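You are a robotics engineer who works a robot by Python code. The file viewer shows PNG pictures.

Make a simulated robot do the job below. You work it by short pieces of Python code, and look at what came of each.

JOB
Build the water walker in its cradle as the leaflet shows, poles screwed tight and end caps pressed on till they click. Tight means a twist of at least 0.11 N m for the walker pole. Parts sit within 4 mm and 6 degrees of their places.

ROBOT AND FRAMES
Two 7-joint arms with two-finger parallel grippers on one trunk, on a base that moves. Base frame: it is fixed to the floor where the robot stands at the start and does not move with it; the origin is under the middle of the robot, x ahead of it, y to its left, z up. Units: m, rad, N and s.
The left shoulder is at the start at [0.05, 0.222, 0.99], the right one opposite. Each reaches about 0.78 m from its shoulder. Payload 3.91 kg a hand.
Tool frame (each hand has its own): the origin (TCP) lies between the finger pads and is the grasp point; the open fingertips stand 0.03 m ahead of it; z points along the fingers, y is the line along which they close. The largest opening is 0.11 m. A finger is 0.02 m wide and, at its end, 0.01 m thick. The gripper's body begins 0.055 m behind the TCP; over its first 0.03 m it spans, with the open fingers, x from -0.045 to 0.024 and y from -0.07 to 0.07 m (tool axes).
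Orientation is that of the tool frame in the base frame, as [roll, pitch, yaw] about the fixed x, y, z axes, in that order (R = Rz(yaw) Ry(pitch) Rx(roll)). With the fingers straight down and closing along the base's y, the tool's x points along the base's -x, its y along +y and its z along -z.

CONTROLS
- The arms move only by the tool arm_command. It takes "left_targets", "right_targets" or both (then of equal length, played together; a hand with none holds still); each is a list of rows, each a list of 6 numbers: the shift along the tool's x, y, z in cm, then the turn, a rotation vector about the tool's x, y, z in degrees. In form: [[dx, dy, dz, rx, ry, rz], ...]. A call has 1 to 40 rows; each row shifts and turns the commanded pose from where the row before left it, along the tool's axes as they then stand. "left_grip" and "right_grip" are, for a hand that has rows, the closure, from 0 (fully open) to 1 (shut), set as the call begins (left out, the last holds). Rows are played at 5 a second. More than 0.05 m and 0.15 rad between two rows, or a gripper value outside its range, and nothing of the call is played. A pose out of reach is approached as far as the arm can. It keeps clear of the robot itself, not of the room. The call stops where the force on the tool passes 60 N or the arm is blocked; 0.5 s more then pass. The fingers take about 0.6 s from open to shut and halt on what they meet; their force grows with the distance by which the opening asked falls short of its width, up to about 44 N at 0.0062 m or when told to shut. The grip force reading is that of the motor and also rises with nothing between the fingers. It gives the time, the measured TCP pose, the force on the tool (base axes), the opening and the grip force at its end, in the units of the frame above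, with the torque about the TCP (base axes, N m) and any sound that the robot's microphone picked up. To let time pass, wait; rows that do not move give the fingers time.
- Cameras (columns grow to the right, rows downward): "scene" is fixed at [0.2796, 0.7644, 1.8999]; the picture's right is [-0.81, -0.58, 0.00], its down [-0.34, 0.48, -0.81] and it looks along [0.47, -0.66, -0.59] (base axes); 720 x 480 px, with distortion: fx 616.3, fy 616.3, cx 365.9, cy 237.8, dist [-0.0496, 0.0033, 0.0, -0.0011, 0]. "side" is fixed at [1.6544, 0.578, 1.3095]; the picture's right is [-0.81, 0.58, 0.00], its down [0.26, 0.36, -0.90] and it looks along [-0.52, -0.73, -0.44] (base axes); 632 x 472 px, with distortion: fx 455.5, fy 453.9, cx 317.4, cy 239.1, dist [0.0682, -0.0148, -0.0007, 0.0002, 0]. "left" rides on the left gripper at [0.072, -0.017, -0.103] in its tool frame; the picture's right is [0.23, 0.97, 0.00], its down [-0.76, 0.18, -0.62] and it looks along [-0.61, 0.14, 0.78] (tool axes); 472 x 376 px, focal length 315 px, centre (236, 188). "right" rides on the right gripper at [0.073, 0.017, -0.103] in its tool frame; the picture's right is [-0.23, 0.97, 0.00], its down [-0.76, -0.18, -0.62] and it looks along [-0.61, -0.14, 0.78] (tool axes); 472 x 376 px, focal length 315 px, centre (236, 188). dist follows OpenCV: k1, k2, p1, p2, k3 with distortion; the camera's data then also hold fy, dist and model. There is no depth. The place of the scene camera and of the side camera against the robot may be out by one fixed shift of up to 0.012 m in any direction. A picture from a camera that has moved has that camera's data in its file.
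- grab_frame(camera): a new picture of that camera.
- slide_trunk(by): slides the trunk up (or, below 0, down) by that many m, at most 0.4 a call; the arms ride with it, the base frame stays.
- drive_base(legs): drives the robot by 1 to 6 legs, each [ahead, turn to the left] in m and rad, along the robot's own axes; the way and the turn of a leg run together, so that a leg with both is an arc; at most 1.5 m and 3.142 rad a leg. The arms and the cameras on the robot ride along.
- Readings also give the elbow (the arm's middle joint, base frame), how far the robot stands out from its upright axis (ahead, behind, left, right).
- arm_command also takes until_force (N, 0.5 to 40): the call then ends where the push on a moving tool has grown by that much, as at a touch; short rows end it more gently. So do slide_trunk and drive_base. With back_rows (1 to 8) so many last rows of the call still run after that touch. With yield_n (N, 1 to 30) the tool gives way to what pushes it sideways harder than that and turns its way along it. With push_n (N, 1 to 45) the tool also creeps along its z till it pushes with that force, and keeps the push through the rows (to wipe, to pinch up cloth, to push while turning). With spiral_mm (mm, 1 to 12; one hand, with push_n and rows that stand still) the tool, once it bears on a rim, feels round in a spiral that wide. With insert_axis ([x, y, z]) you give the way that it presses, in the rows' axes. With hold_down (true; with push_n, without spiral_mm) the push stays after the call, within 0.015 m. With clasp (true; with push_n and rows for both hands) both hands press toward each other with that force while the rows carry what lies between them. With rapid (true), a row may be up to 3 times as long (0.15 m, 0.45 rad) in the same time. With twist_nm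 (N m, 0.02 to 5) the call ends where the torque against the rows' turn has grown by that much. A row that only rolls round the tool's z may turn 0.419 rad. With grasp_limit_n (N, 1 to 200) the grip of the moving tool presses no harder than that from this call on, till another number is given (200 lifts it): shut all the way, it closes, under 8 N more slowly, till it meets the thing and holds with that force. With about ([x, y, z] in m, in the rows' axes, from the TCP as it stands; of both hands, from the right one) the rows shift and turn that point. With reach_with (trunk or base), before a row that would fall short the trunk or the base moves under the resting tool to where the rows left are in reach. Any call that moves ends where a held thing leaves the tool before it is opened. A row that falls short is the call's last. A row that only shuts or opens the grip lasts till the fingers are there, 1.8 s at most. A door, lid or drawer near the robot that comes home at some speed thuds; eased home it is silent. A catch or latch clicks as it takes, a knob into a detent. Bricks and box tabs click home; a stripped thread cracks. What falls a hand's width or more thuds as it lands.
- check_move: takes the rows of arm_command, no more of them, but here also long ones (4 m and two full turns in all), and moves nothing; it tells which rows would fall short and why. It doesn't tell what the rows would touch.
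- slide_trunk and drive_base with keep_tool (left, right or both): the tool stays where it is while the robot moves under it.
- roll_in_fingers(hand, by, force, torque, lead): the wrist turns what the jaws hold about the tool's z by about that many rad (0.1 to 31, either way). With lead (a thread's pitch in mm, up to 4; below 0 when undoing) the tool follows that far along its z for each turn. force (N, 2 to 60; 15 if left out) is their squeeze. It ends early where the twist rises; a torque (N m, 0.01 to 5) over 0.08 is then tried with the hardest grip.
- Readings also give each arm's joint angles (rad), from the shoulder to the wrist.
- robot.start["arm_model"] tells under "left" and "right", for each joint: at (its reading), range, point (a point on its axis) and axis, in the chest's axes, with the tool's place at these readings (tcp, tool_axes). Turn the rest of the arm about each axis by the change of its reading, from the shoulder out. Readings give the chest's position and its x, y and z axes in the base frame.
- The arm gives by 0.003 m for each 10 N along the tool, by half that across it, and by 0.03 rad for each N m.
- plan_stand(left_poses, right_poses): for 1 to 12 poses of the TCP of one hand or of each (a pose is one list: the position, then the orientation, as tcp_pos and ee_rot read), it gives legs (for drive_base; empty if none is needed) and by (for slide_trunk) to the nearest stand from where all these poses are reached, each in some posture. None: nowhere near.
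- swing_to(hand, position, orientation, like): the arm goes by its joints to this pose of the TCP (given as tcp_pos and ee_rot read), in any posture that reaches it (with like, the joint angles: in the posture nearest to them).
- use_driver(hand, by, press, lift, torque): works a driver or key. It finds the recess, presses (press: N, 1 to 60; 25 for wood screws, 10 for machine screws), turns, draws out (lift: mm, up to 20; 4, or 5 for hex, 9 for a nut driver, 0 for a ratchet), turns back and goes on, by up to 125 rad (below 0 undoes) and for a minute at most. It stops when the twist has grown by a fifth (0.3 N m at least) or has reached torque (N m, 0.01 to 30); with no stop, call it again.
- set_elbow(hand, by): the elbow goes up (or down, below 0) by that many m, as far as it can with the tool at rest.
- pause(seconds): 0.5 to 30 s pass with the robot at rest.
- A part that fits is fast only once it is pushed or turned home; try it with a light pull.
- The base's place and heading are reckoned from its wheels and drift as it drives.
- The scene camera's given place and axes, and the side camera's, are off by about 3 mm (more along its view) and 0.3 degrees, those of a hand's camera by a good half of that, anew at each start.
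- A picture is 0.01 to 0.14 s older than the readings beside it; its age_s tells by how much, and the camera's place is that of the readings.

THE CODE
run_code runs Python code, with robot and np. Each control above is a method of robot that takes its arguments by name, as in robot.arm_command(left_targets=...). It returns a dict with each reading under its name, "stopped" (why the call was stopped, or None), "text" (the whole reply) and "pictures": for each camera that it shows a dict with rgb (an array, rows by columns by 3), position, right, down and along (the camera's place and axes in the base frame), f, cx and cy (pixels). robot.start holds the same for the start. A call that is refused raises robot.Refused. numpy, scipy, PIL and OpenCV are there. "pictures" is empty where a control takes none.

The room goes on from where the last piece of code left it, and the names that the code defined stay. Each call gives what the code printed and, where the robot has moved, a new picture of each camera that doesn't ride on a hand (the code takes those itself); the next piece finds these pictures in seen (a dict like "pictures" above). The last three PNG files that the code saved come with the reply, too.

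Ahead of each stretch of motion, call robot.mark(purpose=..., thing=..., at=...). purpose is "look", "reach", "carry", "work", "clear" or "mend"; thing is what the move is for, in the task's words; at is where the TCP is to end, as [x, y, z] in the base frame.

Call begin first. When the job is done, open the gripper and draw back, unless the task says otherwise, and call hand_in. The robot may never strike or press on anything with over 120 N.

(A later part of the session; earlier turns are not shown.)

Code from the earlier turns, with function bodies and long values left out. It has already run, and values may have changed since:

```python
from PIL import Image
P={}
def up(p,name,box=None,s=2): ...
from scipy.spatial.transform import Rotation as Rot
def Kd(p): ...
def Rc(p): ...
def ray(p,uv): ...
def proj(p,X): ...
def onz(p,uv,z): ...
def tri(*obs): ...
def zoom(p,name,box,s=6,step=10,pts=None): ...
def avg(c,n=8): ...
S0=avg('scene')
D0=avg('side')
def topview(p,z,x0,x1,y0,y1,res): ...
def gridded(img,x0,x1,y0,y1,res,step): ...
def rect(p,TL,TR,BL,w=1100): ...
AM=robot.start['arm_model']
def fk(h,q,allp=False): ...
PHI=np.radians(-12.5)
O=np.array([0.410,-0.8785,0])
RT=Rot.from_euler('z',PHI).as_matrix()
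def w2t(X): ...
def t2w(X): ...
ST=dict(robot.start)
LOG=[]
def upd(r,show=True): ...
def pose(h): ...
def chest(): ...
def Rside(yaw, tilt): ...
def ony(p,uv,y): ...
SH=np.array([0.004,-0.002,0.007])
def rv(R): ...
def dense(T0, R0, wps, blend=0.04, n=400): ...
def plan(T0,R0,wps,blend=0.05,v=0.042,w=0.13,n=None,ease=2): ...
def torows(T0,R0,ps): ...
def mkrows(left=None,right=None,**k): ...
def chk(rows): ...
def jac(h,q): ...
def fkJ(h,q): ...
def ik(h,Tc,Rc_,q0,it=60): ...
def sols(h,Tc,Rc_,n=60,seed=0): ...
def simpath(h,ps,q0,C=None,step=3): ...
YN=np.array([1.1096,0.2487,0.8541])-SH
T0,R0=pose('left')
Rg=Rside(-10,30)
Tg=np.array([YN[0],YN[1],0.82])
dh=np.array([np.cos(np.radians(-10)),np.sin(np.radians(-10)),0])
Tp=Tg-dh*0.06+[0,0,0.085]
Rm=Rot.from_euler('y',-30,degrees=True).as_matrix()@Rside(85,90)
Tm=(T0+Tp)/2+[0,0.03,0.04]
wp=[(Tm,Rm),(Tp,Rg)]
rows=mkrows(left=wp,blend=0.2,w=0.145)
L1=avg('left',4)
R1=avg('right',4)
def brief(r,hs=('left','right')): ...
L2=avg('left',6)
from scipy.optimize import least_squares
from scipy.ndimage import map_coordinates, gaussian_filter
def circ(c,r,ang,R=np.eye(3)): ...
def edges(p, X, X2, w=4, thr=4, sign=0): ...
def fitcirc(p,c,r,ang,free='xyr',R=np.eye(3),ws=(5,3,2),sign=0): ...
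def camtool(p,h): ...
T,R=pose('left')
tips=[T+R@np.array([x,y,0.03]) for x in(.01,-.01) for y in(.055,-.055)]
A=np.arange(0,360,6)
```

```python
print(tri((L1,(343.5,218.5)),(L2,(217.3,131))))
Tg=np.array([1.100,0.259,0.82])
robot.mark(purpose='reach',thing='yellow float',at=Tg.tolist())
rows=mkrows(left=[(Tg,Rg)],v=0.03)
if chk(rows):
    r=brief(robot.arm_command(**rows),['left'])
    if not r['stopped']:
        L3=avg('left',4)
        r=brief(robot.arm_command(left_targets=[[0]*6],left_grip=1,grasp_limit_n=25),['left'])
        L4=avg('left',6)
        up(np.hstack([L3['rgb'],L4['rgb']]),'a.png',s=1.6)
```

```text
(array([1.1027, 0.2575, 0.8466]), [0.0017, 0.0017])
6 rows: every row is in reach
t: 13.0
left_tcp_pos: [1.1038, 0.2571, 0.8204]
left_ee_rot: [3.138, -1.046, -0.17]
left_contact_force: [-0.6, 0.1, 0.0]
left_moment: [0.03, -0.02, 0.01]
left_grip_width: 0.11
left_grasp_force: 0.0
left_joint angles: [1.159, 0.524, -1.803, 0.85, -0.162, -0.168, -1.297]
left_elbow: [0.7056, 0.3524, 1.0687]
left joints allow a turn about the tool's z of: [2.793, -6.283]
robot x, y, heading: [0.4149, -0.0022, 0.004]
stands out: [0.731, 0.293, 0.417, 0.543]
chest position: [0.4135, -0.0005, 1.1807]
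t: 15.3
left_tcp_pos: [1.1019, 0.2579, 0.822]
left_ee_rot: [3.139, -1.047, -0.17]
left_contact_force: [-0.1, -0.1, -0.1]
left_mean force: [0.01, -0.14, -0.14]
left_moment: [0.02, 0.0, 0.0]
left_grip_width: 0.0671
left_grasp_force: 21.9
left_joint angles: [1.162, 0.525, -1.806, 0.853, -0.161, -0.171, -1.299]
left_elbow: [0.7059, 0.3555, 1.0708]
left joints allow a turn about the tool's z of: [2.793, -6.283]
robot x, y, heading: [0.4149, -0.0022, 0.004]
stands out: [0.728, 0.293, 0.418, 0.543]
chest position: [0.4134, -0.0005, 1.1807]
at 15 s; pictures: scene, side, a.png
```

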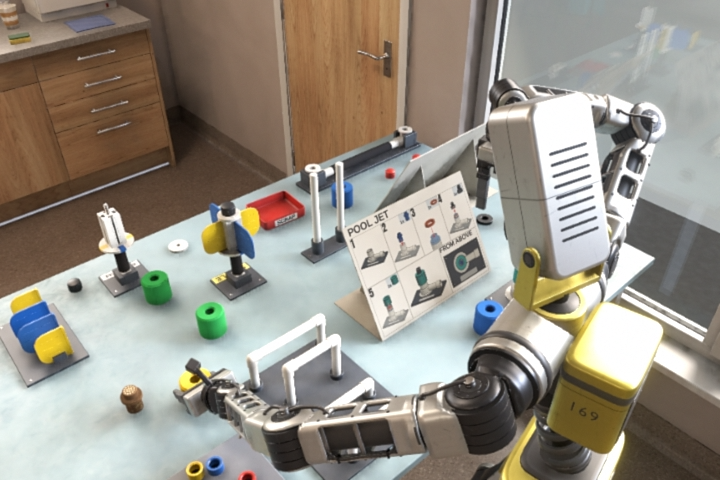

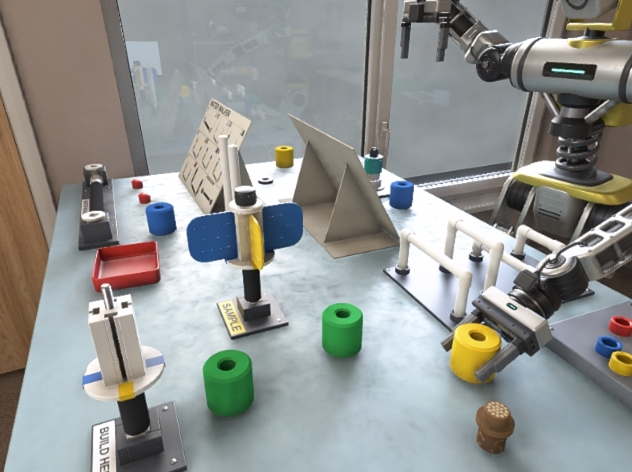

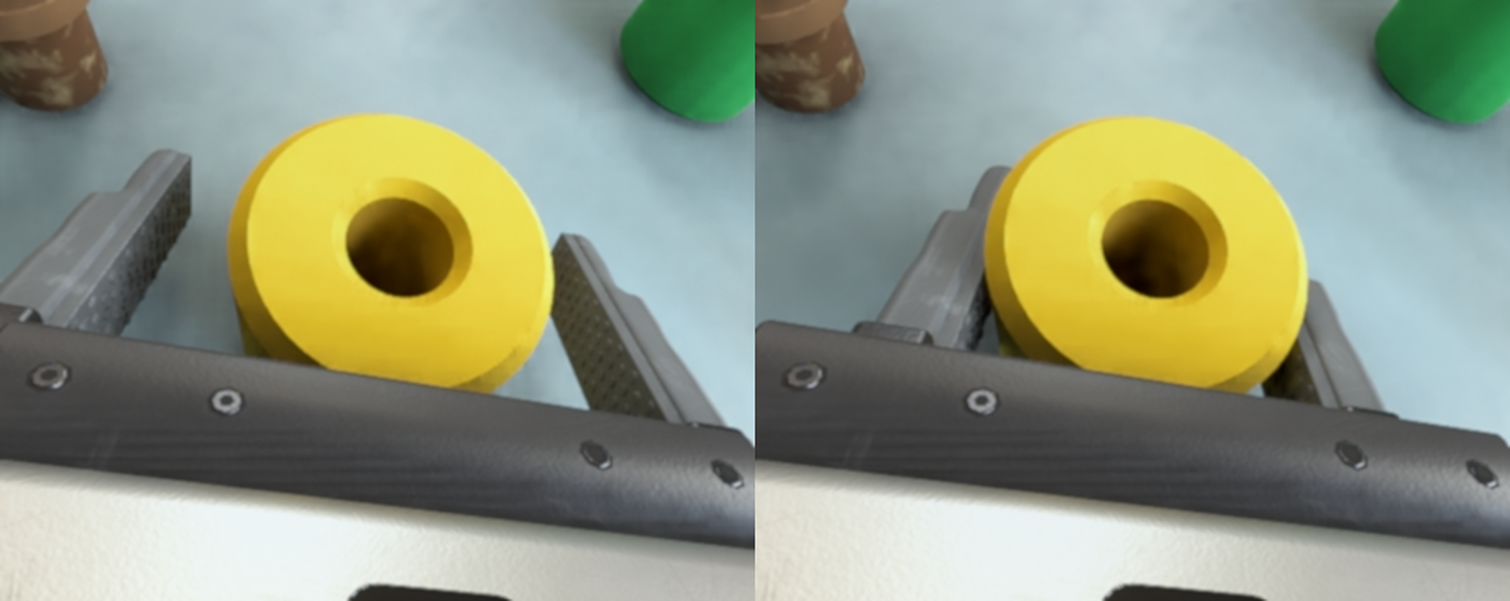

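```python
CT={'left':np.array([0.072,-0.017,-0.103]),'right':np.array([0.073,0.017,-0.103])}
R00=np.diag([-1.,1,-1])
CR={h:Rot.from_matrix(Rc(P[h])@np.array(AM[h]['tool_axes']).T).as_matrix() for h in CT}
print(CR)
def campose(p,h):
    R=Rot.from_matrix(Rc(p).T@CR[h]).as_matrix(); return p['position']-R@CT[h],R
def fkpose(h,s=None):
    s=s or ST; c=np.array(s['chest position']);Rch=np.array(s['chest axes']).T; T,R=fk(h,s[h+'_joint angles']); return c+Rch@T,Rch@R
def ypr(R):
    z=R[:,2]; return np.degrees([np.arctan2(z[1],z[0]),-np.arcsin(z[2]),np.arcsin(R[2,1])]).round(2)
for p,s in [(P['left'],robot.start),(L1,LOG[1]),(L2,LOG[2]),(L3,LOG[3]),(L4,LOG[4])]:
    a=campose(p,'left');b=fkpose('left',s)
    print(a[0],b[0],np.array(s['left_tcp_pos']),ypr(a[1]),ypr(b[1]),ypr(Rot.from_euler('xyz',s['left_ee_rot']).as_matrix()))
for p,s in [(P['right'],robot.start),(R1,LOG[1])]:
    print(campose(p,'right')[0],fkpose('right',s)[0],s['right_tcp_pos'])
for z in (0.844,0.847,0.85):
  for p in (L2,L3,L4):
    A2=np.arange(-130,110,5)
    print(z,fitcirc(p,[1.101,0.258,z],0.031,A2,ws=(8,4,2)),fitcirc(p,[1.101,0.258,z-0.003],0.0112,A,ws=(6,3,2)))
```

```text
{'left': array([[ 0.2267,  0.974 , -0.0002],
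       [-0.7613,  0.1771, -0.6237],
       [-0.6074,  0.1415,  0.7817]]), 'right': array([[-0.2276,  0.9738,  0.0007],
       [-0.7616, -0.1775, -0.6233],
       [-0.6068, -0.1424,  0.782 ]])}
[ 0.4019 -0.0201  0.9857] [ 0.4031 -0.0204  0.9857] [ 0.4035 -0.0195  0.9854] [-179.99   89.99    0.  ] [-176.76   89.98   -0.  ] [-89.97  89.97  -0.03]
[ 0.8154 -0.02    1.1762] [ 0.8163 -0.0201  1.1758] [ 0.8167 -0.0195  1.175 ] [175.54  89.93   0.01] [33.83 89.98  0.01] [-89.85  89.97  -0.03]
[1.0471 0.2609 0.9058] [1.0463 0.2614 0.9051] [1.0451 0.2622 0.9047] [-10.22  30.04  -0.1 ] [-10.25  30.09  -0.04] [-10.3   30.07  -0.1 ]
[1.1038 0.2583 0.8223] [1.1028 0.2578 0.8205] [1.1038 0.2571 0.8204] [-9.92 30.09  0.07] [-9.91 30.14  0.17] [-9.98 30.07  0.1 ]
[1.1033 0.2583 0.823 ] [1.103  0.2578 0.8215] [1.1019 0.2579 0.822 ] [-9.78 30.07  0.07] [-9.82 30.06 -0.05] [-9.91 30.01  0.07]
[ 0.2854 -0.2867  1.0363] [ 0.2845 -0.2872  1.0373] [0.2835, -0.2869, 1.0352]
[ 0.698  -0.2857  1.2268] [ 0.698  -0.2866  1.2267] [0.6976, -0.2865, 1.2256]
0.844 (array([1.0995, 0.2579, 0.844 , 0.0344]), 0.02, 48) (array([1.1023, 0.2573, 0.841 , 0.0115]), 0.02, 60)
0.844 (array([1.102 , 0.2567, 0.844 , 0.0331]), 0.62, 48) (array([1.103 , 0.2573, 0.841 , 0.012 ]), 0.18, 60)
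0.844 (array([1.1025, 0.257 , 0.844 , 0.0322]), 0.2, 47) (array([1.1025, 0.257 , 0.841 , 0.012 ]), 0.19, 60)
0.847 (array([1.0978, 0.2584, 0.847 , 0.0338]), 0.02, 48) (array([1.1005, 0.2578, 0.844 , 0.0113]), 0.02, 60)
0.847 (array([1.1002, 0.2576, 0.847 , 0.0322]), 0.78, 48) (array([1.1015, 0.2582, 0.844 , 0.0116]), 0.18, 60)
0.847 (array([1.0999, 0.2573, 0.847 , 0.032 ]), 0.77, 48) (array([1.101 , 0.2579, 0.844 , 0.0116]), 0.19, 60)
0.85 (array([1.0961, 0.2589, 0.85  , 0.0332]), 0.05, 48) (array([1.0987, 0.2583, 0.847 , 0.0111]), 0.03, 60)
0.85 (array([1.0976, 0.2601, 0.85  , 0.0325]), 0.15, 48) (array([1.0999, 0.259 , 0.847 , 0.0113]), 0.19, 60)
0.85 (array([1.0971, 0.2599, 0.85  , 0.0325]), 0.1, 48) (array([1.0995, 0.2587, 0.847 , 0.0112]), 0.2, 60)
at 15 s; pictures: none, as the robot has not moved
```

```python
def pose(h):
    T,R=fkpose(h); return T,Rot.from_matrix(R).as_matrix()
def c2w(T,R=None):
    c,Rch=chest(); return (c+Rch@np.array(T,float),None if R is None else Rot.from_matrix(Rch@R).as_matrix())
T0,R0=pose('left')
Tc,Rcar=c2w([0.50,0.17,-0.03],Rside(-5,8))
wp=[(T0+[0,0,0.12],R0),(Tc,Rcar)]
rows=mkrows(left=wp,blend=0.08)
simpath('left',plan(T0,R0,wp,blend=0.08),ST['left_joint angles'])
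robot.mark(purpose='carry',thing='yellow float',at=Tc.tolist())
if chk(rows):
    brief(robot.arm_command(**rows),['left'])
    L5=avg('left',4); zoom(L5,'a.png',(0,0,472,376),2.5,20)
```

```text
0 [ 1.22  0.55 -1.87  0.91 -0.1  -0.2  -1.3 ] err 0.000 elbow [0.708 0.361 1.084]
3 [ 1.63  0.67 -2.19  1.3   0.23 -0.33 -1.38] err 0.000 elbow [0.707 0.394 1.183]
6 [ 1.78  0.88 -2.11  1.84  0.12 -0.73 -1.36] err 0.000 elbow [0.664 0.44  1.213]
9 [ 1.92  0.96 -2.05  2.24  0.12 -1.1  -1.36] err 0.000 elbow [0.641 0.455 1.235]
11 [ 1.96  0.95 -2.02  2.34  0.14 -1.22 -1.36] err 0.000 elbow [0.64  0.454 1.245]
12 rows: every row is in reach
t: 18.2
left_tcp_pos: [0.9116, 0.1712, 1.1519]
left_ee_rot: [3.117, -1.431, -0.057]
left_contact_force: [0.0, -0.7, 0.1]
left_moment: [-0.03, -0.01, -0.06]
left_grip_width: 0.0672
left_grasp_force: 26.0
left_joint angles: [1.963, 0.956, -2.007, 2.351, 0.15, -1.229, -1.368]
left_elbow: [0.6403, 0.4572, 1.2465]
left joints allow a turn about the tool's z of: [2.094, -6.109]
robot x, y, heading: [0.4149, -0.0022, 0.004]
stands out: [0.532, 0.293, 0.521, 0.543]
chest position: [0.4135, -0.0004, 1.1804]
at 18 s; pictures: scene, side, a.png
```

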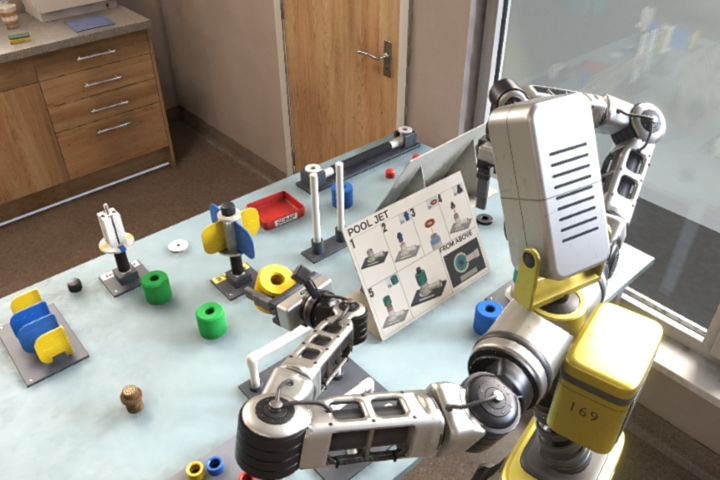

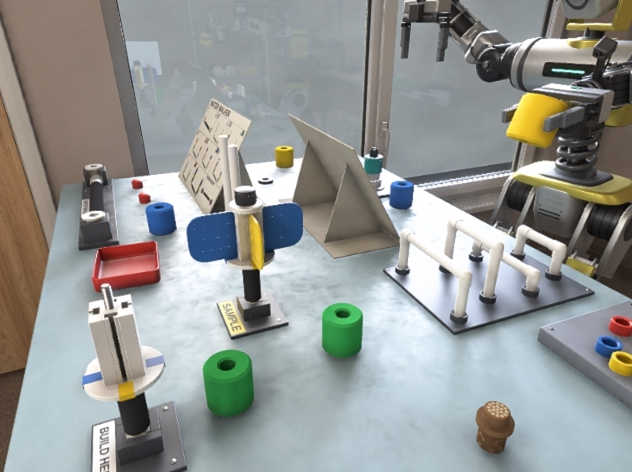

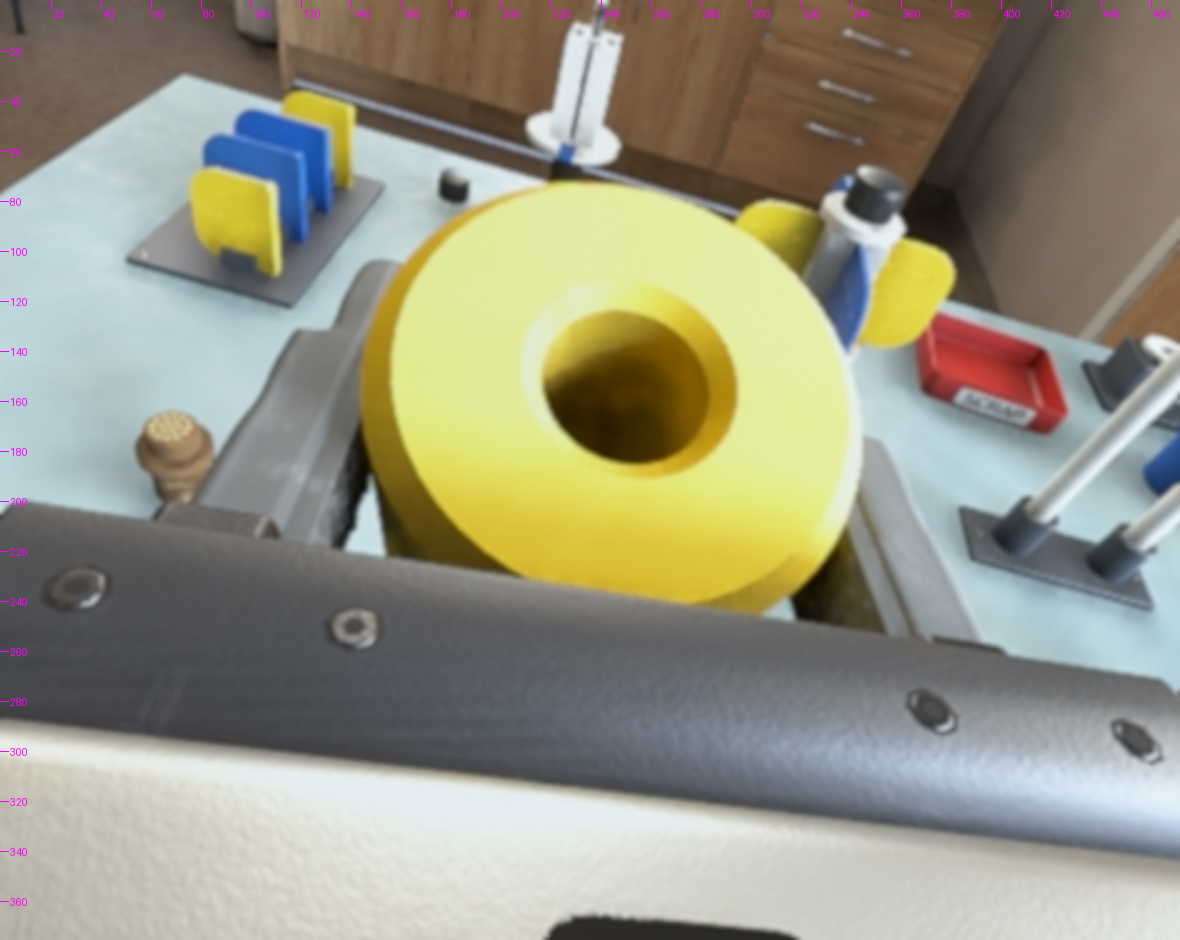

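```python
ZT=0.782
for n,uv,z in [('far-left corner',(73,29),ZT),('left edge',(0,77),ZT),('cab',(112,38),0),('bin',(102,17),0),('leg',(6,13),0)]:
    print(n,w2t(onz(L5,uv,z)))
def basepose():
    c,R=chest(); return np.array([c[0],c[1],np.arctan2(R[1,0],R[0,0])])
def simlegs(b,legs,n=1):
    b=np.array(b,float); out=[]
    for d,t in legs:
        for k in range(n):
            dd,tt=d/n,t/n; ch=dd*np.sinc(tt/2/np.pi)
            b=b+[ch*np.cos(b[2]+tt/2),ch*np.sin(b[2]+tt/2),tt]; out.append(b)
    return np.array(out)
def bt(b): 
    p=w2t([b[0],b[1],0]); return np.array([p[0],p[1],np.degrees(b[2]-PHI)])
legs=[[-0.28,0.65],[0.14,0.85]]
print(bt(basepose()),[bt(b) for b in simlegs(basepose(),legs)])
robot.mark(purpose='carry',thing='yellow float',at=t2w([1.5,0.4,1.15]).tolist())
brief(robot.drive_base(legs=legs),[])
print(bt(basepose()))
L6=avg('left',3);R6=avg('right',3)
zoom(L6,'a.png',(0,0,472,280),2.5,20); up(R6['rgb'][::-1,::-1],'b.png',s=1.5)
```

```text
far-left corner [1.0743 1.6861 0.782 ]
left edge [0.7555 1.6832 0.782 ]
cab [2.6731 2.3231 0.    ]
bin [2.9994 2.5595 0.    ]
leg [2.5582 3.1169 0.    ]
[-0.1866  0.858  12.5917] [array([-0.4219,  0.7155, 49.8339]), array([-0.3849,  0.8462, 98.5353])]
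t: 22.6
robot x, y, heading: [0.2252, 0.0311, 1.474]
stands out: [0.532, 0.293, 0.521, 0.543]
chest position: [0.223, 0.0321, 1.1802]
[-0.3797  0.8485 97.3134]
at 23 s; pictures: scene, side, a.png, b.png
```

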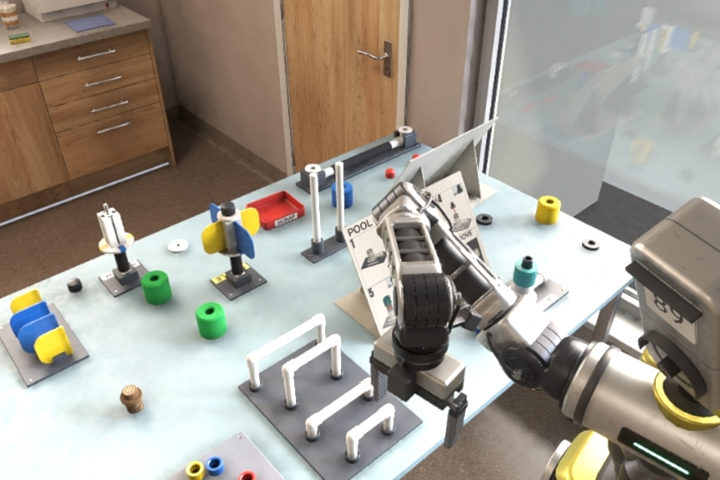

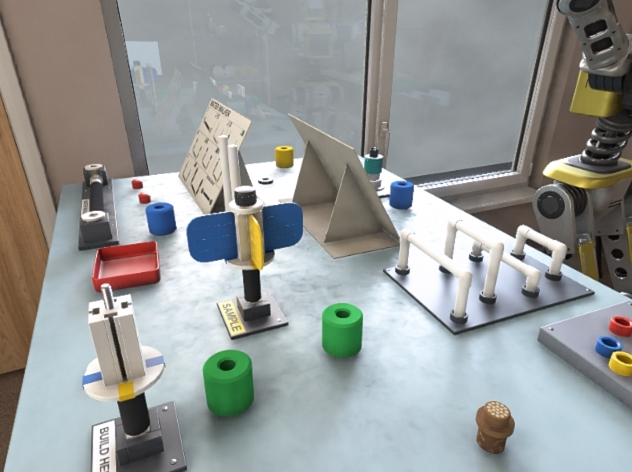

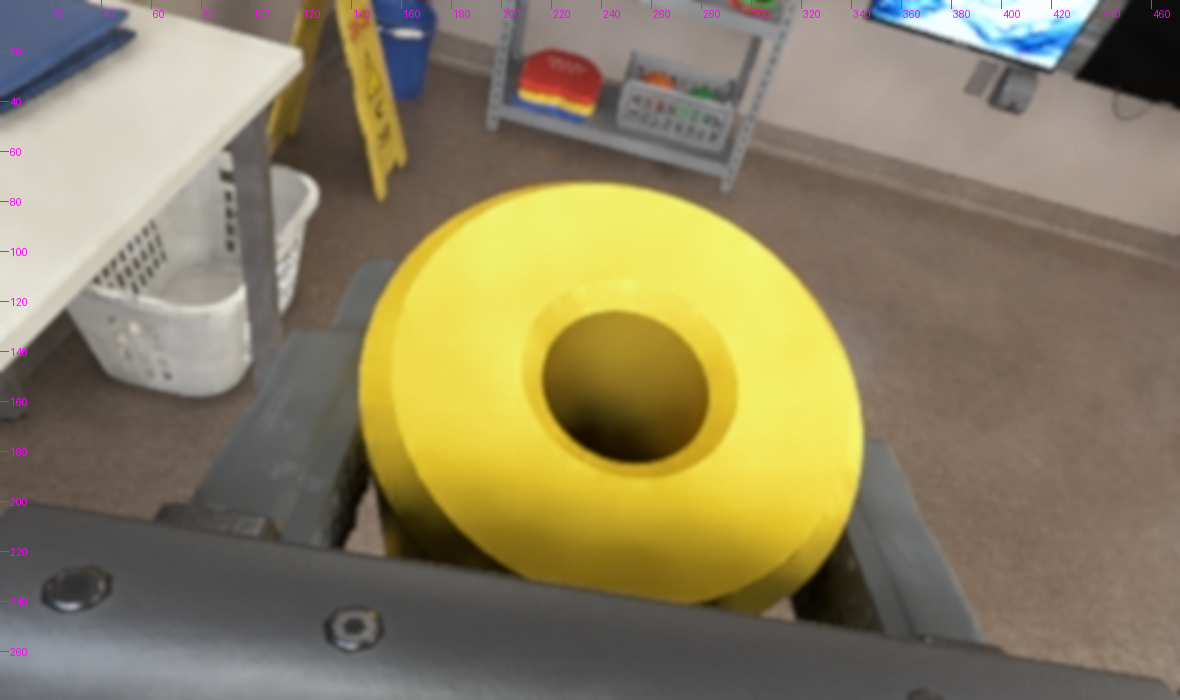

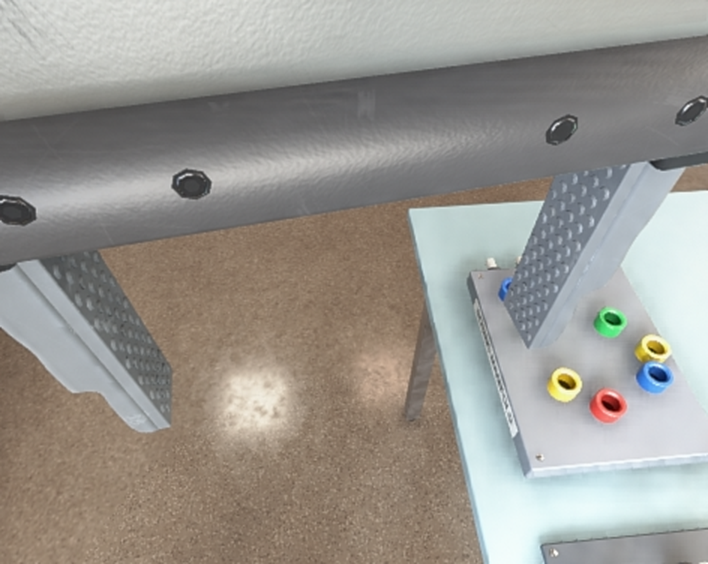

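```python
for n,uv,z in [('t2 corner',(120,21),0.75),('t2 edge',(0,143),0.75),('t2 leg',(105,155),0),('basket',(85,158),0),('sign',(152,80),0),('shelf L',(196,52),0),('shelf R',(290,76),0),('wall',(302,62),0),('wall2',(470,106),0)]:
    print(n,w2t(onz(L6,uv,z)))
print('corner',w2t(onz(R6,(471-409/1.5,375-209/1.5),ZT)),'leg',w2t(onz(R6,(471-412/1.5,375-418/1.5),0)))
```

```text
t2 corner [-1.0224  2.3928  0.75  ]
t2 edge [-1.027   1.6911  0.75  ]
t2 leg [-1.1533  2.4758  0.    ]
basket [-1.2365  2.4224  0.    ]
sign [-1.1255  3.3344  0.    ]
shelf L [-0.9057  3.9642  0.    ]
shelf R [-0.0417  3.9828  0.    ]
wall [0.1014 4.3589 0.    ]
wall2 [2.0127 4.4032 0.    ]
corner [0.0163 1.6732 0.782 ] leg [0.0895 1.6211 0.    ]
at 23 s; pictures: none, as the robot has not moved
```

```python
legs=[[0.70,-0.03],[1.17,-1.67],[0.62,0],[0.6,-0.98]]
sim=simlegs(basepose(),legs,10); tb=np.array([bt(b) for b in sim]); print(tb[9::10])
for c in [(0,1.68),(1.1,1.68)]: print(np.linalg.norm(tb[:,:2]-c,axis=1).min())
brief(robot.drive_base(legs=legs),[])
print(bt(basepose()))
L7=avg('left',3);R7=avg('right',3)
zoom(L7,'a.png',(0,0,472,280),2.5,20); zoom(R7,'b.png',(0,0,472,280),2.5,20,pts=proj(R7,[t2w([1.096,1.68,ZT])]))
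```

```text
[[ -0.4583   1.5441  95.5945]
 [  0.24     2.313   -0.0895]
 [  0.86     2.312   -0.0895]
 [  1.3681   2.04   -56.2393]]
0.4525883654228361
0.4488422461365733
t: 38.2
robot x, y, heading: [2.1781, 0.7663, -1.17]
stands out: [0.532, 0.293, 0.521, 0.543]
chest position: [2.177, 0.7627, 1.1803]
cut short: leg 2, 4
[  1.3699   1.9847 -54.576 ]
at 38 s; pictures: scene, side, a.png, b.png
```

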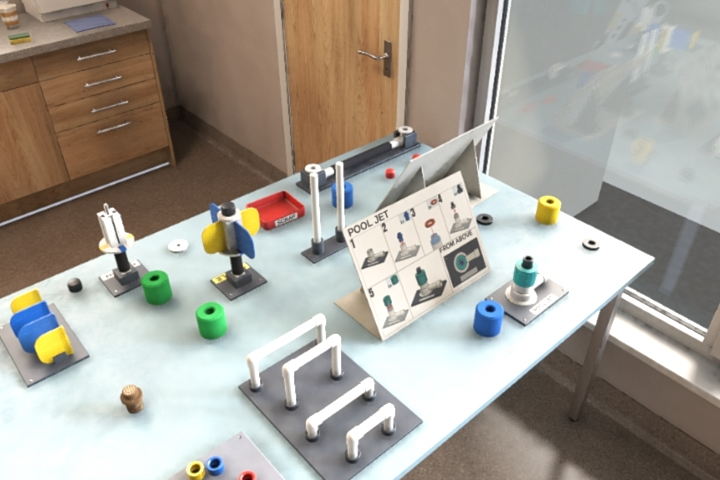

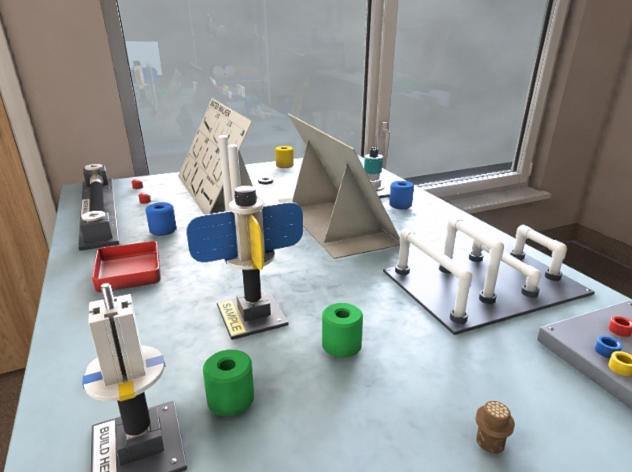

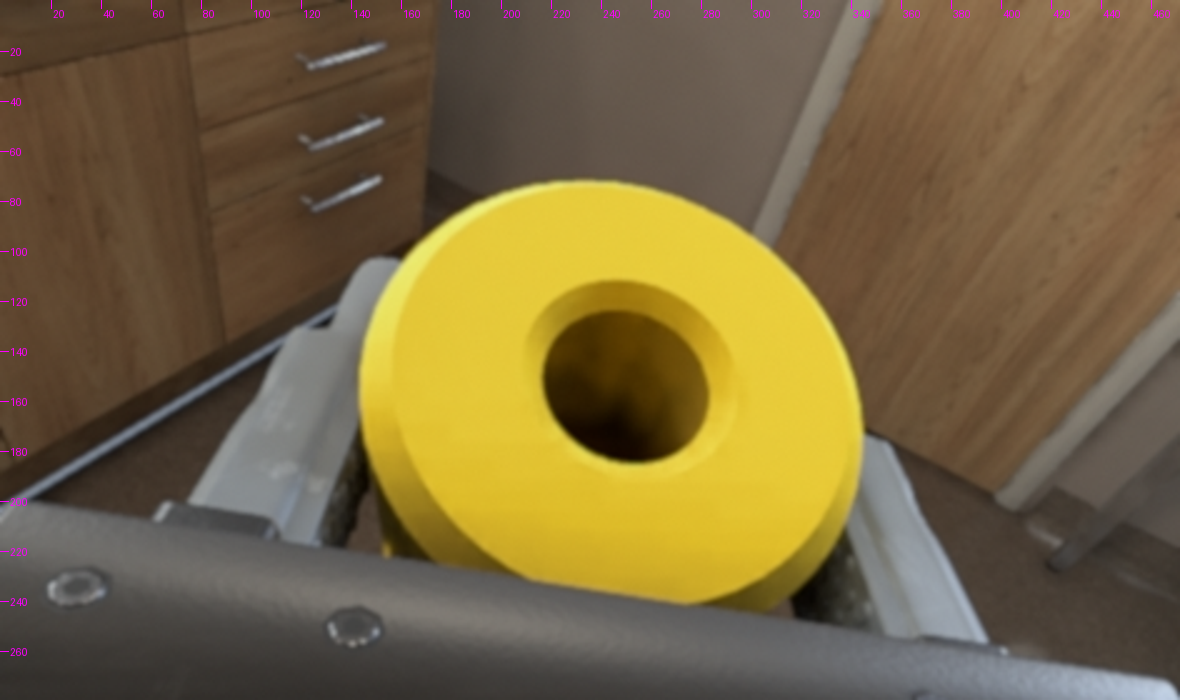

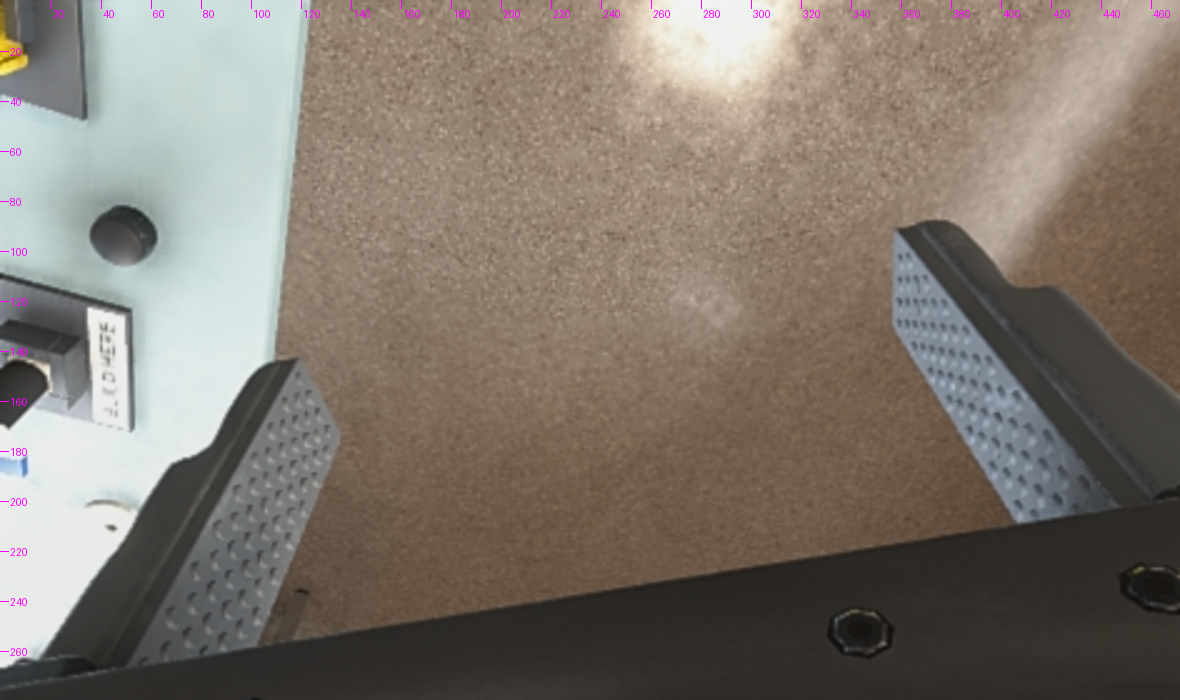

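```python
print(LOG[-1]['text'],LOG[-1]['stopped'])
for n,uv,z in [('edge',(119,5),ZT),('edge',(107,140),ZT),('plate c1',(52,123),ZT+.004),('plate c2',(53,171),ZT+.004),('rack c',(33.5,46.5),ZT+.004),('leg',(120,236),0)]:
    print(n,w2t(onz(R7,uv,z)))
print('leg',w2t(onz(L7,(421,228),0)),'frame',w2t(onz(L7,(403,203),0)),'door',w2t(onz(L7,(350,171),0)),'wall',w2t(onz(L7,(470,224),0)))
for n,uv,z in [('plate c1',(98.5,278),ZT+.011),('rack c',(54,304),ZT+.011),('edge',(0,298),ZT+.007),('edge',(280,179),ZT+.007)]:
    print(n,w2t(onz(S0,uv,z)-SH))
print('rack c',w2t(onz(L5,(153,73),ZT+.004)))
```

```text
t: 38.2
left_tcp_pos: [2.5276, 0.3708, 1.1511]
left_ee_rot: [3.118, -1.433, -1.23]
left_contact_force: [-0.1, 0.4, -0.3]
left_moment: [0.03, 0.04, -0.02]
left_grip_width: 0.0672
left_grasp_force: 25.5
left_joint angles: [1.958, 0.955, -2.002, 2.351, 0.148, -1.234, -1.368]
left_elbow: [2.684, 0.733, 1.2419]
right_tcp_pos: [2.0239, 0.3902, 1.2265]
right_ee_rot: [3.141, 0.0, 1.969]
right_contact_force: [-0.4, 0.4, 0.3]
right_moment: [-0.04, -0.02, 0.03]
right_grip_width: 0.11
right_grasp_force: 0.0
right_joint angles: [-0.04, 2.122, 0.665, 2.046, -0.787, 1.772, -2.377]
right_elbow: [1.7762, 0.5123, 1.3464]
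trunk travel left (down, up): [-0.422, 0.061]
robot x, y, heading: [2.1781, 0.7663, -1.17]
stands out: [0.532, 0.293, 0.521, 0.543]
chest position: [2.177, 0.7627, 1.1803]
chest axes: [[0.3895, -0.921, 0.0004], [0.921, 0.3895, 0.0], [-0.0001, 0.0004, 1.0]]
cut short: leg 2, 4 None
edge [1.1391 1.5145 0.782 ]
edge [1.1551 1.2681 0.782 ]
plate c1 [1.0541 1.2692 0.786 ]
plate c2 [1.0605 1.1512 0.786 ]
rack c [1.0208 1.4033 0.786 ]
leg [1.1554 0.0554 0.    ]
leg [1.1607 0.0596 0.    ] frame [ 1.2988 -0.0751  0.    ] door [ 1.6778 -0.0952  0.    ] wall [ 0.8731 -0.2404  0.    ]
plate c1 [0.9973 1.2546 0.786 ]
rack c [0.972  1.3893 0.786 ]
edge [1.1017 1.4929 0.782 ]
edge [1.103  0.5546 0.782 ]
rack c [0.9572 1.4011 0.786 ]
at 38 s; pictures: none, as the robot has not moved
```

```python
O0,PHI0=O.copy()-[SH[0],SH[1],0],PHI
def setframe(phi,o):
    global PHI,O,RT
    PHI=phi;O=np.array([o[0],o[1],0.]);RT=Rot.from_euler('z',PHI).as_matrix()
def fix2t(X): return (np.array(X)-SH-O0)@Rot.from_euler('z',PHI0).as_matrix()
def reloc(pairs):
    A_=np.array([p[0][:2] for p in pairs],float);B_=np.array([p[1][:2] for p in pairs],float)  # table, odo
    a=A_-A_.mean(0);b=B_-B_.mean(0); phi=np.arctan2((a[:,0]*b[:,1]-a[:,1]*b[:,0]).sum(),(a*b).sum())
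    R2=np.array([[np.cos(phi),-np.sin(phi)],[np.sin(phi),np.cos(phi)]]); setframe(phi,B_.mean(0)-R2@A_.mean(0))
    print('res',(a@R2.T-b).round(4).tolist(),'phi',np.degrees(phi).round(2),'base',bt(basepose()))
c1=onz(R7,(52,123),ZT+.004); phi=PHI0+np.radians(3.2)
setframe(phi,c1-Rot.from_euler('z',phi).apply([0.998,1.255,0])); print(bt(basepose()))
LM={k:fix2t(v) for k,v in dict(N=[1.4886,-0.614,0.8553],W=[1.3916,-1.044,0.8548],B1=[1.3345,-0.577,0.8572],YF=[0.7547,-0.8864,0.8571],G1=[1.458,0.0779,0.8532],G2=[1.2451,0.0807,0.8547],BN=[0.6874,-0.3315,0.8556],P1=[1.2307,-0.3247,1.0571],P2=[1.2113,-0.412,1.0577],C1=[1.3087,-0.8197,0.8061],C2=[1.2891,-0.9616,0.8084],W1=[0.9117,-0.7662,0.798],SAM=[1.3239,-0.0939,1.0424],BLD=[1.5899,0.083,1.0384],JET=[0.6644,-0.487,0.9265]).items()}
LM['W2']=fix2t(onz(S0,(591,242),0.798))
for k,v in LM.items(): print(k,v)
def cylpts(c,r,z0,z1): return np.array([[c[0]+r*np.cos(a),c[1]+r*np.sin(a),z] for a in np.linspace(0,6.28,12,endpoint=False) for z in np.linspace(z0,z1,max(2,int((z1-z0)/0.015)))])
def quad(a,b,c,s=0.015):
    a,b,c=map(np.array,(a,b,c)); return np.array([a+u*(b-a)+v*(c-a) for u in np.linspace(0,1,max(2,int(np.linalg.norm(b-a)/s))) for v in np.linspace(0,1,max(2,int(np.linalg.norm(c-a)/s)))])
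sa,sb=LM['SAM'][:2]
OB={'sample':np.vstack([cylpts(LM['SAM'],0.035,ZT,1.035),quad([sa-.1,sb,.92],[sa+.1,sb,.92],[sa-.1,sb,1.005]),quad([sa,sb-.1,.92],[sa,sb+.1,.92],[sa,sb-.1,1.005])]),
'build':np.vstack([cylpts(LM['BLD'],0.035,ZT,1.035),cylpts(LM['BLD'],0.055,.905,.925)]),
'rack':quad([0.74,1.42,.89],[0.95,1.42,.89],[0.74,1.52,.89]),
'leafW':quad([0.585,0.045,1.045],[0.565,0.465,1.045],[0.735,0.048,ZT]),
'leafJ':quad([0.438,0.82,1.045],[0.432,0.40,1.045],[0.29,0.82,ZT]),
'jet':cylpts(LM['JET'],0.03,ZT,0.92),
'wall':quad([-0.8,-0.13,0.7],[2.2,-0.13,0.7],[-0.8,-0.13,1.5],0.04)}
for k in ['B1','YF','G1','G2','BN']: OB[k]=cylpts(LM[k],0.035,ZT,ZT+.066)
for k in ['P1','P2']: OB[k]=cylpts(LM[k],0.011,ZT,1.05)
for k in ['N','W']: OB['s'+k]=cylpts(LM[k],0.04,ZT,0.848)
def dseg(X,a,b):
    t=np.clip((X-a)@(b-a)/((b-a)@(b-a)+1e-12),0,1); return np.linalg.norm(X-a-t[:,None]*(b-a),axis=1)
def dbox(Xl,lo,hi): return np.linalg.norm(np.maximum(0,np.maximum(np.array(lo)-Xl,Xl-np.array(hi))),axis=1)
def clear(h,q,stand,skip=(),zc=1.18):
    T,R,J,pts=fkJ(h,q); Rs=Rot.from_euler('z',stand[2],degrees=True).as_matrix(); c=np.array([stand[0],stand[1],zc]); best=(9,'')
    for k,X in OB.items():
        if k in skip: continue
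        X=(X-c)@Rs; Xl=(X-T)@R
        for n,d in [('upper',dseg(X,pts[1],pts[3])-0.064),('fore',dseg(X,pts[3],pts[5])-0.047),('wrist',dseg(X,pts[5],T-R[:,2]*0.12)-0.045),('body',dbox(Xl,[-.024,-.072,-.10],[.024,.072,-.055])),('block',dbox(Xl,[-.045,-.02,-.10],[0,.02,-.055])),('fing',dbox(np.c_[Xl[:,0],np.abs(Xl[:,1]),Xl[:,2]],[-.01,.045,-.055],[.01,.068,.03])),('cam',np.linalg.norm(Xl-CT[h]-[.008,0,-.01],axis=1)-0.025)]:
            if d.min()<best[0]: best=(round(float(d.min()),3),k+'/'+n)
    return best
def t2c(stand,T,R,zc=1.18):
    Rs=Rot.from_euler('z',stand[2],degrees=True).as_matrix(); return Rs.T@(np.array(T)-[stand[0],stand[1],zc]),Rs.T@R
for stand in [(1.39,0.92,-90),(1.39,1.2,-90),(1.39,1.5,-90)]:
    for k,yaws in [('G1',(125,135,265)),('G2',(195,210))]:
        for yaw in yaws:
            S=sols('right',*t2c(stand,[*LM[k][:2],0.82],Rside(yaw,30)),n=25)
            S=[(clear('right',q,stand,skip=('G1',k,'P1','P2')),round(m,2),q.round(2),el.round(2)) for m,q,el in S if m>0.2]
            print(stand,k,yaw,len(S),max(S,key=lambda s:(min(s[0][0],0.04),s[1])) if S else None)
```

```text
[  1.3532   1.9518 -57.776 ]
N [0.9958 0.4917 0.8483]
W [0.9942 0.0509 0.8478]
B1 [0.8373 0.4945 0.8502]
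YF [0.3382 0.0669 0.8501]
G1 [0.8162 1.1606 0.8462]
G2 [0.6077 1.1172 0.8477]
BN [0.1524 0.5941 0.8486]
P1 [0.6814 0.7183 1.0501]
P2 [0.6813 0.6289 1.0507]
C1 [0.8647 0.2519 0.7991]
C2 [0.8762 0.1091 0.8014]
W1 [0.4655 0.2182 0.791 ]
SAM [0.7224 0.9638 1.0354]
BLD [0.9438 1.1941 1.0314]
JET [0.1636 0.4373 0.9195]
W2 [0.1663 0.079  0.791 ]
(1.39, 0.92, -90) G1 125 2 ((0.015, 'build/body'), np.float64(0.39), array([ 0.03, -0.01,  2.13,  1.78, -0.5 , -0.8 , -2.59]), array([ 0.05, -0.24, -0.3 ]))
(1.39, 0.92, -90) G1 135 1 ((0.008, 'build/body'), np.float64(0.22), array([-0.24, -0.18,  1.92,  1.8 , -0.28, -0.8 , -2.47]), array([-0.03, -0.19, -0.29]))
(1.39, 0.92, -90) G1 265 0 None
(1.39, 0.92, -90) G2 195 5 ((0.031, 'build/fore'), np.float64(0.24), array([-0.48,  0.56,  2.32,  0.73, -2.13,  0.92, -1.3 ]), array([-0.07, -0.39, -0.21]))
(1.39, 0.92, -90) G2 210 0 None
(1.39, 1.2, -90) G1 125 3 ((0.015, 'build/body'), np.float64(0.39), array([ 1.07,  0.03,  2.18,  1.83, -1.95, -0.38, -1.92]), array([ 0.31, -0.25, -0.15]))
(1.39, 1.2, -90) G1 135 2 ((0.008, 'build/body'), np.float64(0.35), array([-0.24, -0.05,  0.98,  1.92,  2.29,  1.52,  1.35]), array([-0.01, -0.22, -0.29]))
(1.39, 1.2, -90) G1 265 6 ((0.016, 'build/body'), np.float64(0.37), array([-0.32,  1.53, -1.84,  1.46, -1.48, -1.63,  0.12]), array([ 0.03, -0.52, -0.03]))
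(1.39, 1.2, -90) G2 195 3 ((0.038, 'sample/body'), np.float64(0.23), array([ 0.85,  0.66,  2.34,  1.36,  0.1 , -0.93,  1.52]), array([ 0.21, -0.42, -0.16]))
(1.39, 1.2, -90) G2 210 5 ((0.043, 'sample/body'), np.float64(0.32), array([-0.83,  1.63, -0.97,  1.26, -0.72, -0.89,  0.47]), array([ 0.06, -0.52, -0.01]))
(1.39, 1.5, -90) G1 125 4 ((0.015, 'build/body'), np.float64(0.53), array([1.09, 0.13, 1.76, 0.72, 0.74, 1.37, 1.96]), array([ 0.31, -0.28, -0.14]))
(1.39, 1.5, -90) G1 135 4 ((0.008, 'build/fore'), np.float64(0.41), array([0.84, 0.01, 1.25, 0.95, 1.27, 1.36, 1.68]), array([ 0.27, -0.24, -0.2 ]))
(1.39, 1.5, -90) G1 265 7 ((0.016, 'build/body'), np.float64(0.64), array([-0.52,  1.64, -0.68,  1.55, -1.48, -0.66,  0.06]), array([ 0.07, -0.52, -0.  ]))
(1.39, 1.5, -90) G2 195 6 ((0.038, 'build/fore'), np.float64(0.69), array([ 0.95,  1.15, -1.82,  0.73,  0.44, -0.62, -1.06]), array([ 0.16, -0.49, -0.09]))
(1.39, 1.5, -90) G2 210 4 ((0.043, 'sample/body'), np.float64(0.77), array([ 0.17,  1.08, -0.33,  0.81,  0.06, -0.43, -1.7 ]), array([ 0.09, -0.48, -0.14]))
at 38 s; pictures: none, as the robot has not moved
```

```python
def simt(h,q,stand,wps,skip=(),step=4,blend=0.05,zc=1.18,quiet=False):
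    T,R=fk(h,q); W=[(t2c(stand,w[0],np.eye(3),zc)[0],None if w[1] is None else t2c(stand,w[0],w[1],zc)[1]) for w in wps]
    ps=plan(T,Rot.from_matrix(R).as_matrix(),W,blend=blend); worst=(9,'');me=0;mm=9; lo,hi=np.array(AM[h]['range']).T; jump=0
    for i,(T,R) in enumerate(ps):
        q0=np.array(q); q,e,pts=ik(h,T,R,q); c=clear(h,q,stand,skip,zc); worst=min(worst,c+(i,)); me=max(me,e); mm=min(mm,np.minimum(q-lo,hi-q).min()); jump=max(jump,np.abs(q-q0).max())
        if not quiet and i%step==0: print('  ',i,q.round(2),'e %.3f'%e,pts[3].round(2),c)
    print(len(ps),'end',q.round(2),'elbow',pts[3].round(2),'maxerr %.3f margin %.2f jump %.2f'%(me,mm,jump),worst); return q
st1=(1.39,0.88,-90)
for y1,y2 in [(0,20),(-20,0),(-60,-60)]:
    print(y1,y2)
    q=np.array(ST['right_joint angles'])
    q=simt('right',q,st1,[([*LM['P1'][:2],1.12],Rside(y1,90)),([*LM['P1'][:2],1.03],None)],skip=('P1','P2'),quiet=True)
    q=simt('right',q,st1,[([*LM['P1'][:2],1.13],Rside(y1,90)),([*LM['N'][:2],1.13],Rside(y2,90)),([*LM['N'][:2],1.07],None)],skip=('P1','P2'),quiet=True)
def solvelegs(goal,tmpl,x0):
    def f(x):
        b=bt(simlegs(basepose(),tmpl(x))[-1]); return [b[0]-goal[0],b[1]-goal[1],np.radians((b[2]-goal[2]+180)%360-180)]
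    s=least_squares(f,x0); legs=[[float(a),float(b)] for a,b in tmpl(s.x)]
    tb=np.array([bt(b) for b in simlegs(basepose(),legs,10)]); print(np.round(legs,3).tolist(),tb[9::10].round(3).tolist()); return legs,tb
legs,tb=solvelegs(st1,lambda x:[[0.45,x[0]],[x[1],x[2]]],[-0.7,0.7,0.2])
print(tb.round(3),np.linalg.norm(tb[:,:2]-(1.035,1.635),axis=1).min())
```

```text
0 20
17 end [ 1.07  1.99 -1.26  1.23 -1.34  1.5  -2.3 ] elbow [-0.04 -0.5   0.06] maxerr 0.000 margin 0.00 jump 0.34 (0.083, 'sample/fing', 16)
15 end [-0.38  2.02  0.35  1.83 -1.18  1.4  -1.53] elbow [ 0.12 -0.49  0.12] maxerr 0.000 margin 0.02 jump 0.57 (0.084, 'sample/fing', 0)
-20 0
19 end [ 1.03  2.   -1.24  1.23 -1.31  1.48 -1.96] elbow [-0.04 -0.5   0.06] maxerr 0.000 margin 0.00 jump 0.35 (0.083, 'sample/fing', 17)
15 end [-0.38  2.02  0.35  1.83 -1.18  1.4  -1.18] elbow [ 0.12 -0.49  0.12] maxerr 0.000 margin 0.02 jump 0.52 (0.083, 'sample/fing', 0)
-60 -60
25 end [ 0.97  2.01 -1.23  1.24 -1.27  1.46 -1.27] elbow [-0.04 -0.5   0.07] maxerr 0.000 margin 0.00 jump 0.27 (0.104, 'sample/fing', 23)
15 end [-0.37  2.03  0.34  1.83 -1.17  1.4  -0.13] elbow [ 0.12 -0.49  0.12] maxerr 0.000 margin 0.02 jump 0.44 (0.104, 'sample/fing', 0)
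[[0.45, -0.722], [0.643, 0.16]] [[1.441, 1.52, -99.155], [1.39, 0.88, -90.0]]
[[  1.376   1.913 -61.914]
 [  1.396   1.872 -66.052]
 [  1.412   1.831 -70.19 ]
 [  1.426   1.788 -74.328]
 [  1.437   1.744 -78.466]
 [  1.444   1.7   -82.603]
 [  1.448   1.655 -86.741]
 [  1.449   1.61  -90.879]
 [  1.447   1.565 -95.017]
 [  1.441   1.52  -99.155]
 [  1.432   1.457 -98.24 ]
 [  1.423   1.393 -97.324]
 [  1.415   1.329 -96.409]
 [  1.408   1.265 -95.493]
 [  1.403   1.201 -94.578]
 [  1.398   1.137 -93.662]
 [  1.395   1.073 -92.747]
 [  1.392   1.009 -91.831]
 [  1.391   0.944 -90.916]
 [  1.39    0.88  -90.   ]] 0.4136801804516794
at 38 s; pictures: none, as the robot has not moved
```

```python
robot.mark(purpose='reach',thing='walker pole',at=t2w([*LM['P1'][:2],1.03]).tolist())
brief(robot.drive_base(legs=legs),[])
print(bt(basepose()))
L8=avg('left',3);R8=avg('right',4);S8=avg('scene',3);D8=avg('side',3)
zoom(L8,'a.png',(0,0,472,280),2.5,20,pts=proj(L8,[t2w(LM[k]) for k in ['W']])); zoom(R8,'b.png',(0,0,472,280),3,20,pts=proj(R8,[t2w(LM[k]) for k in ['N','W','B1','C1','C2']]))
```

```text
t: 44.3
robot x, y, heading: [2.0636, -0.2907, -1.701]
stands out: [0.533, 0.293, 0.521, 0.543]
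chest position: [2.0647, -0.2921, 1.1804]
[  1.4129   0.8927 -88.2848]
at 44 s; pictures: scene, side, a.png, b.png
```

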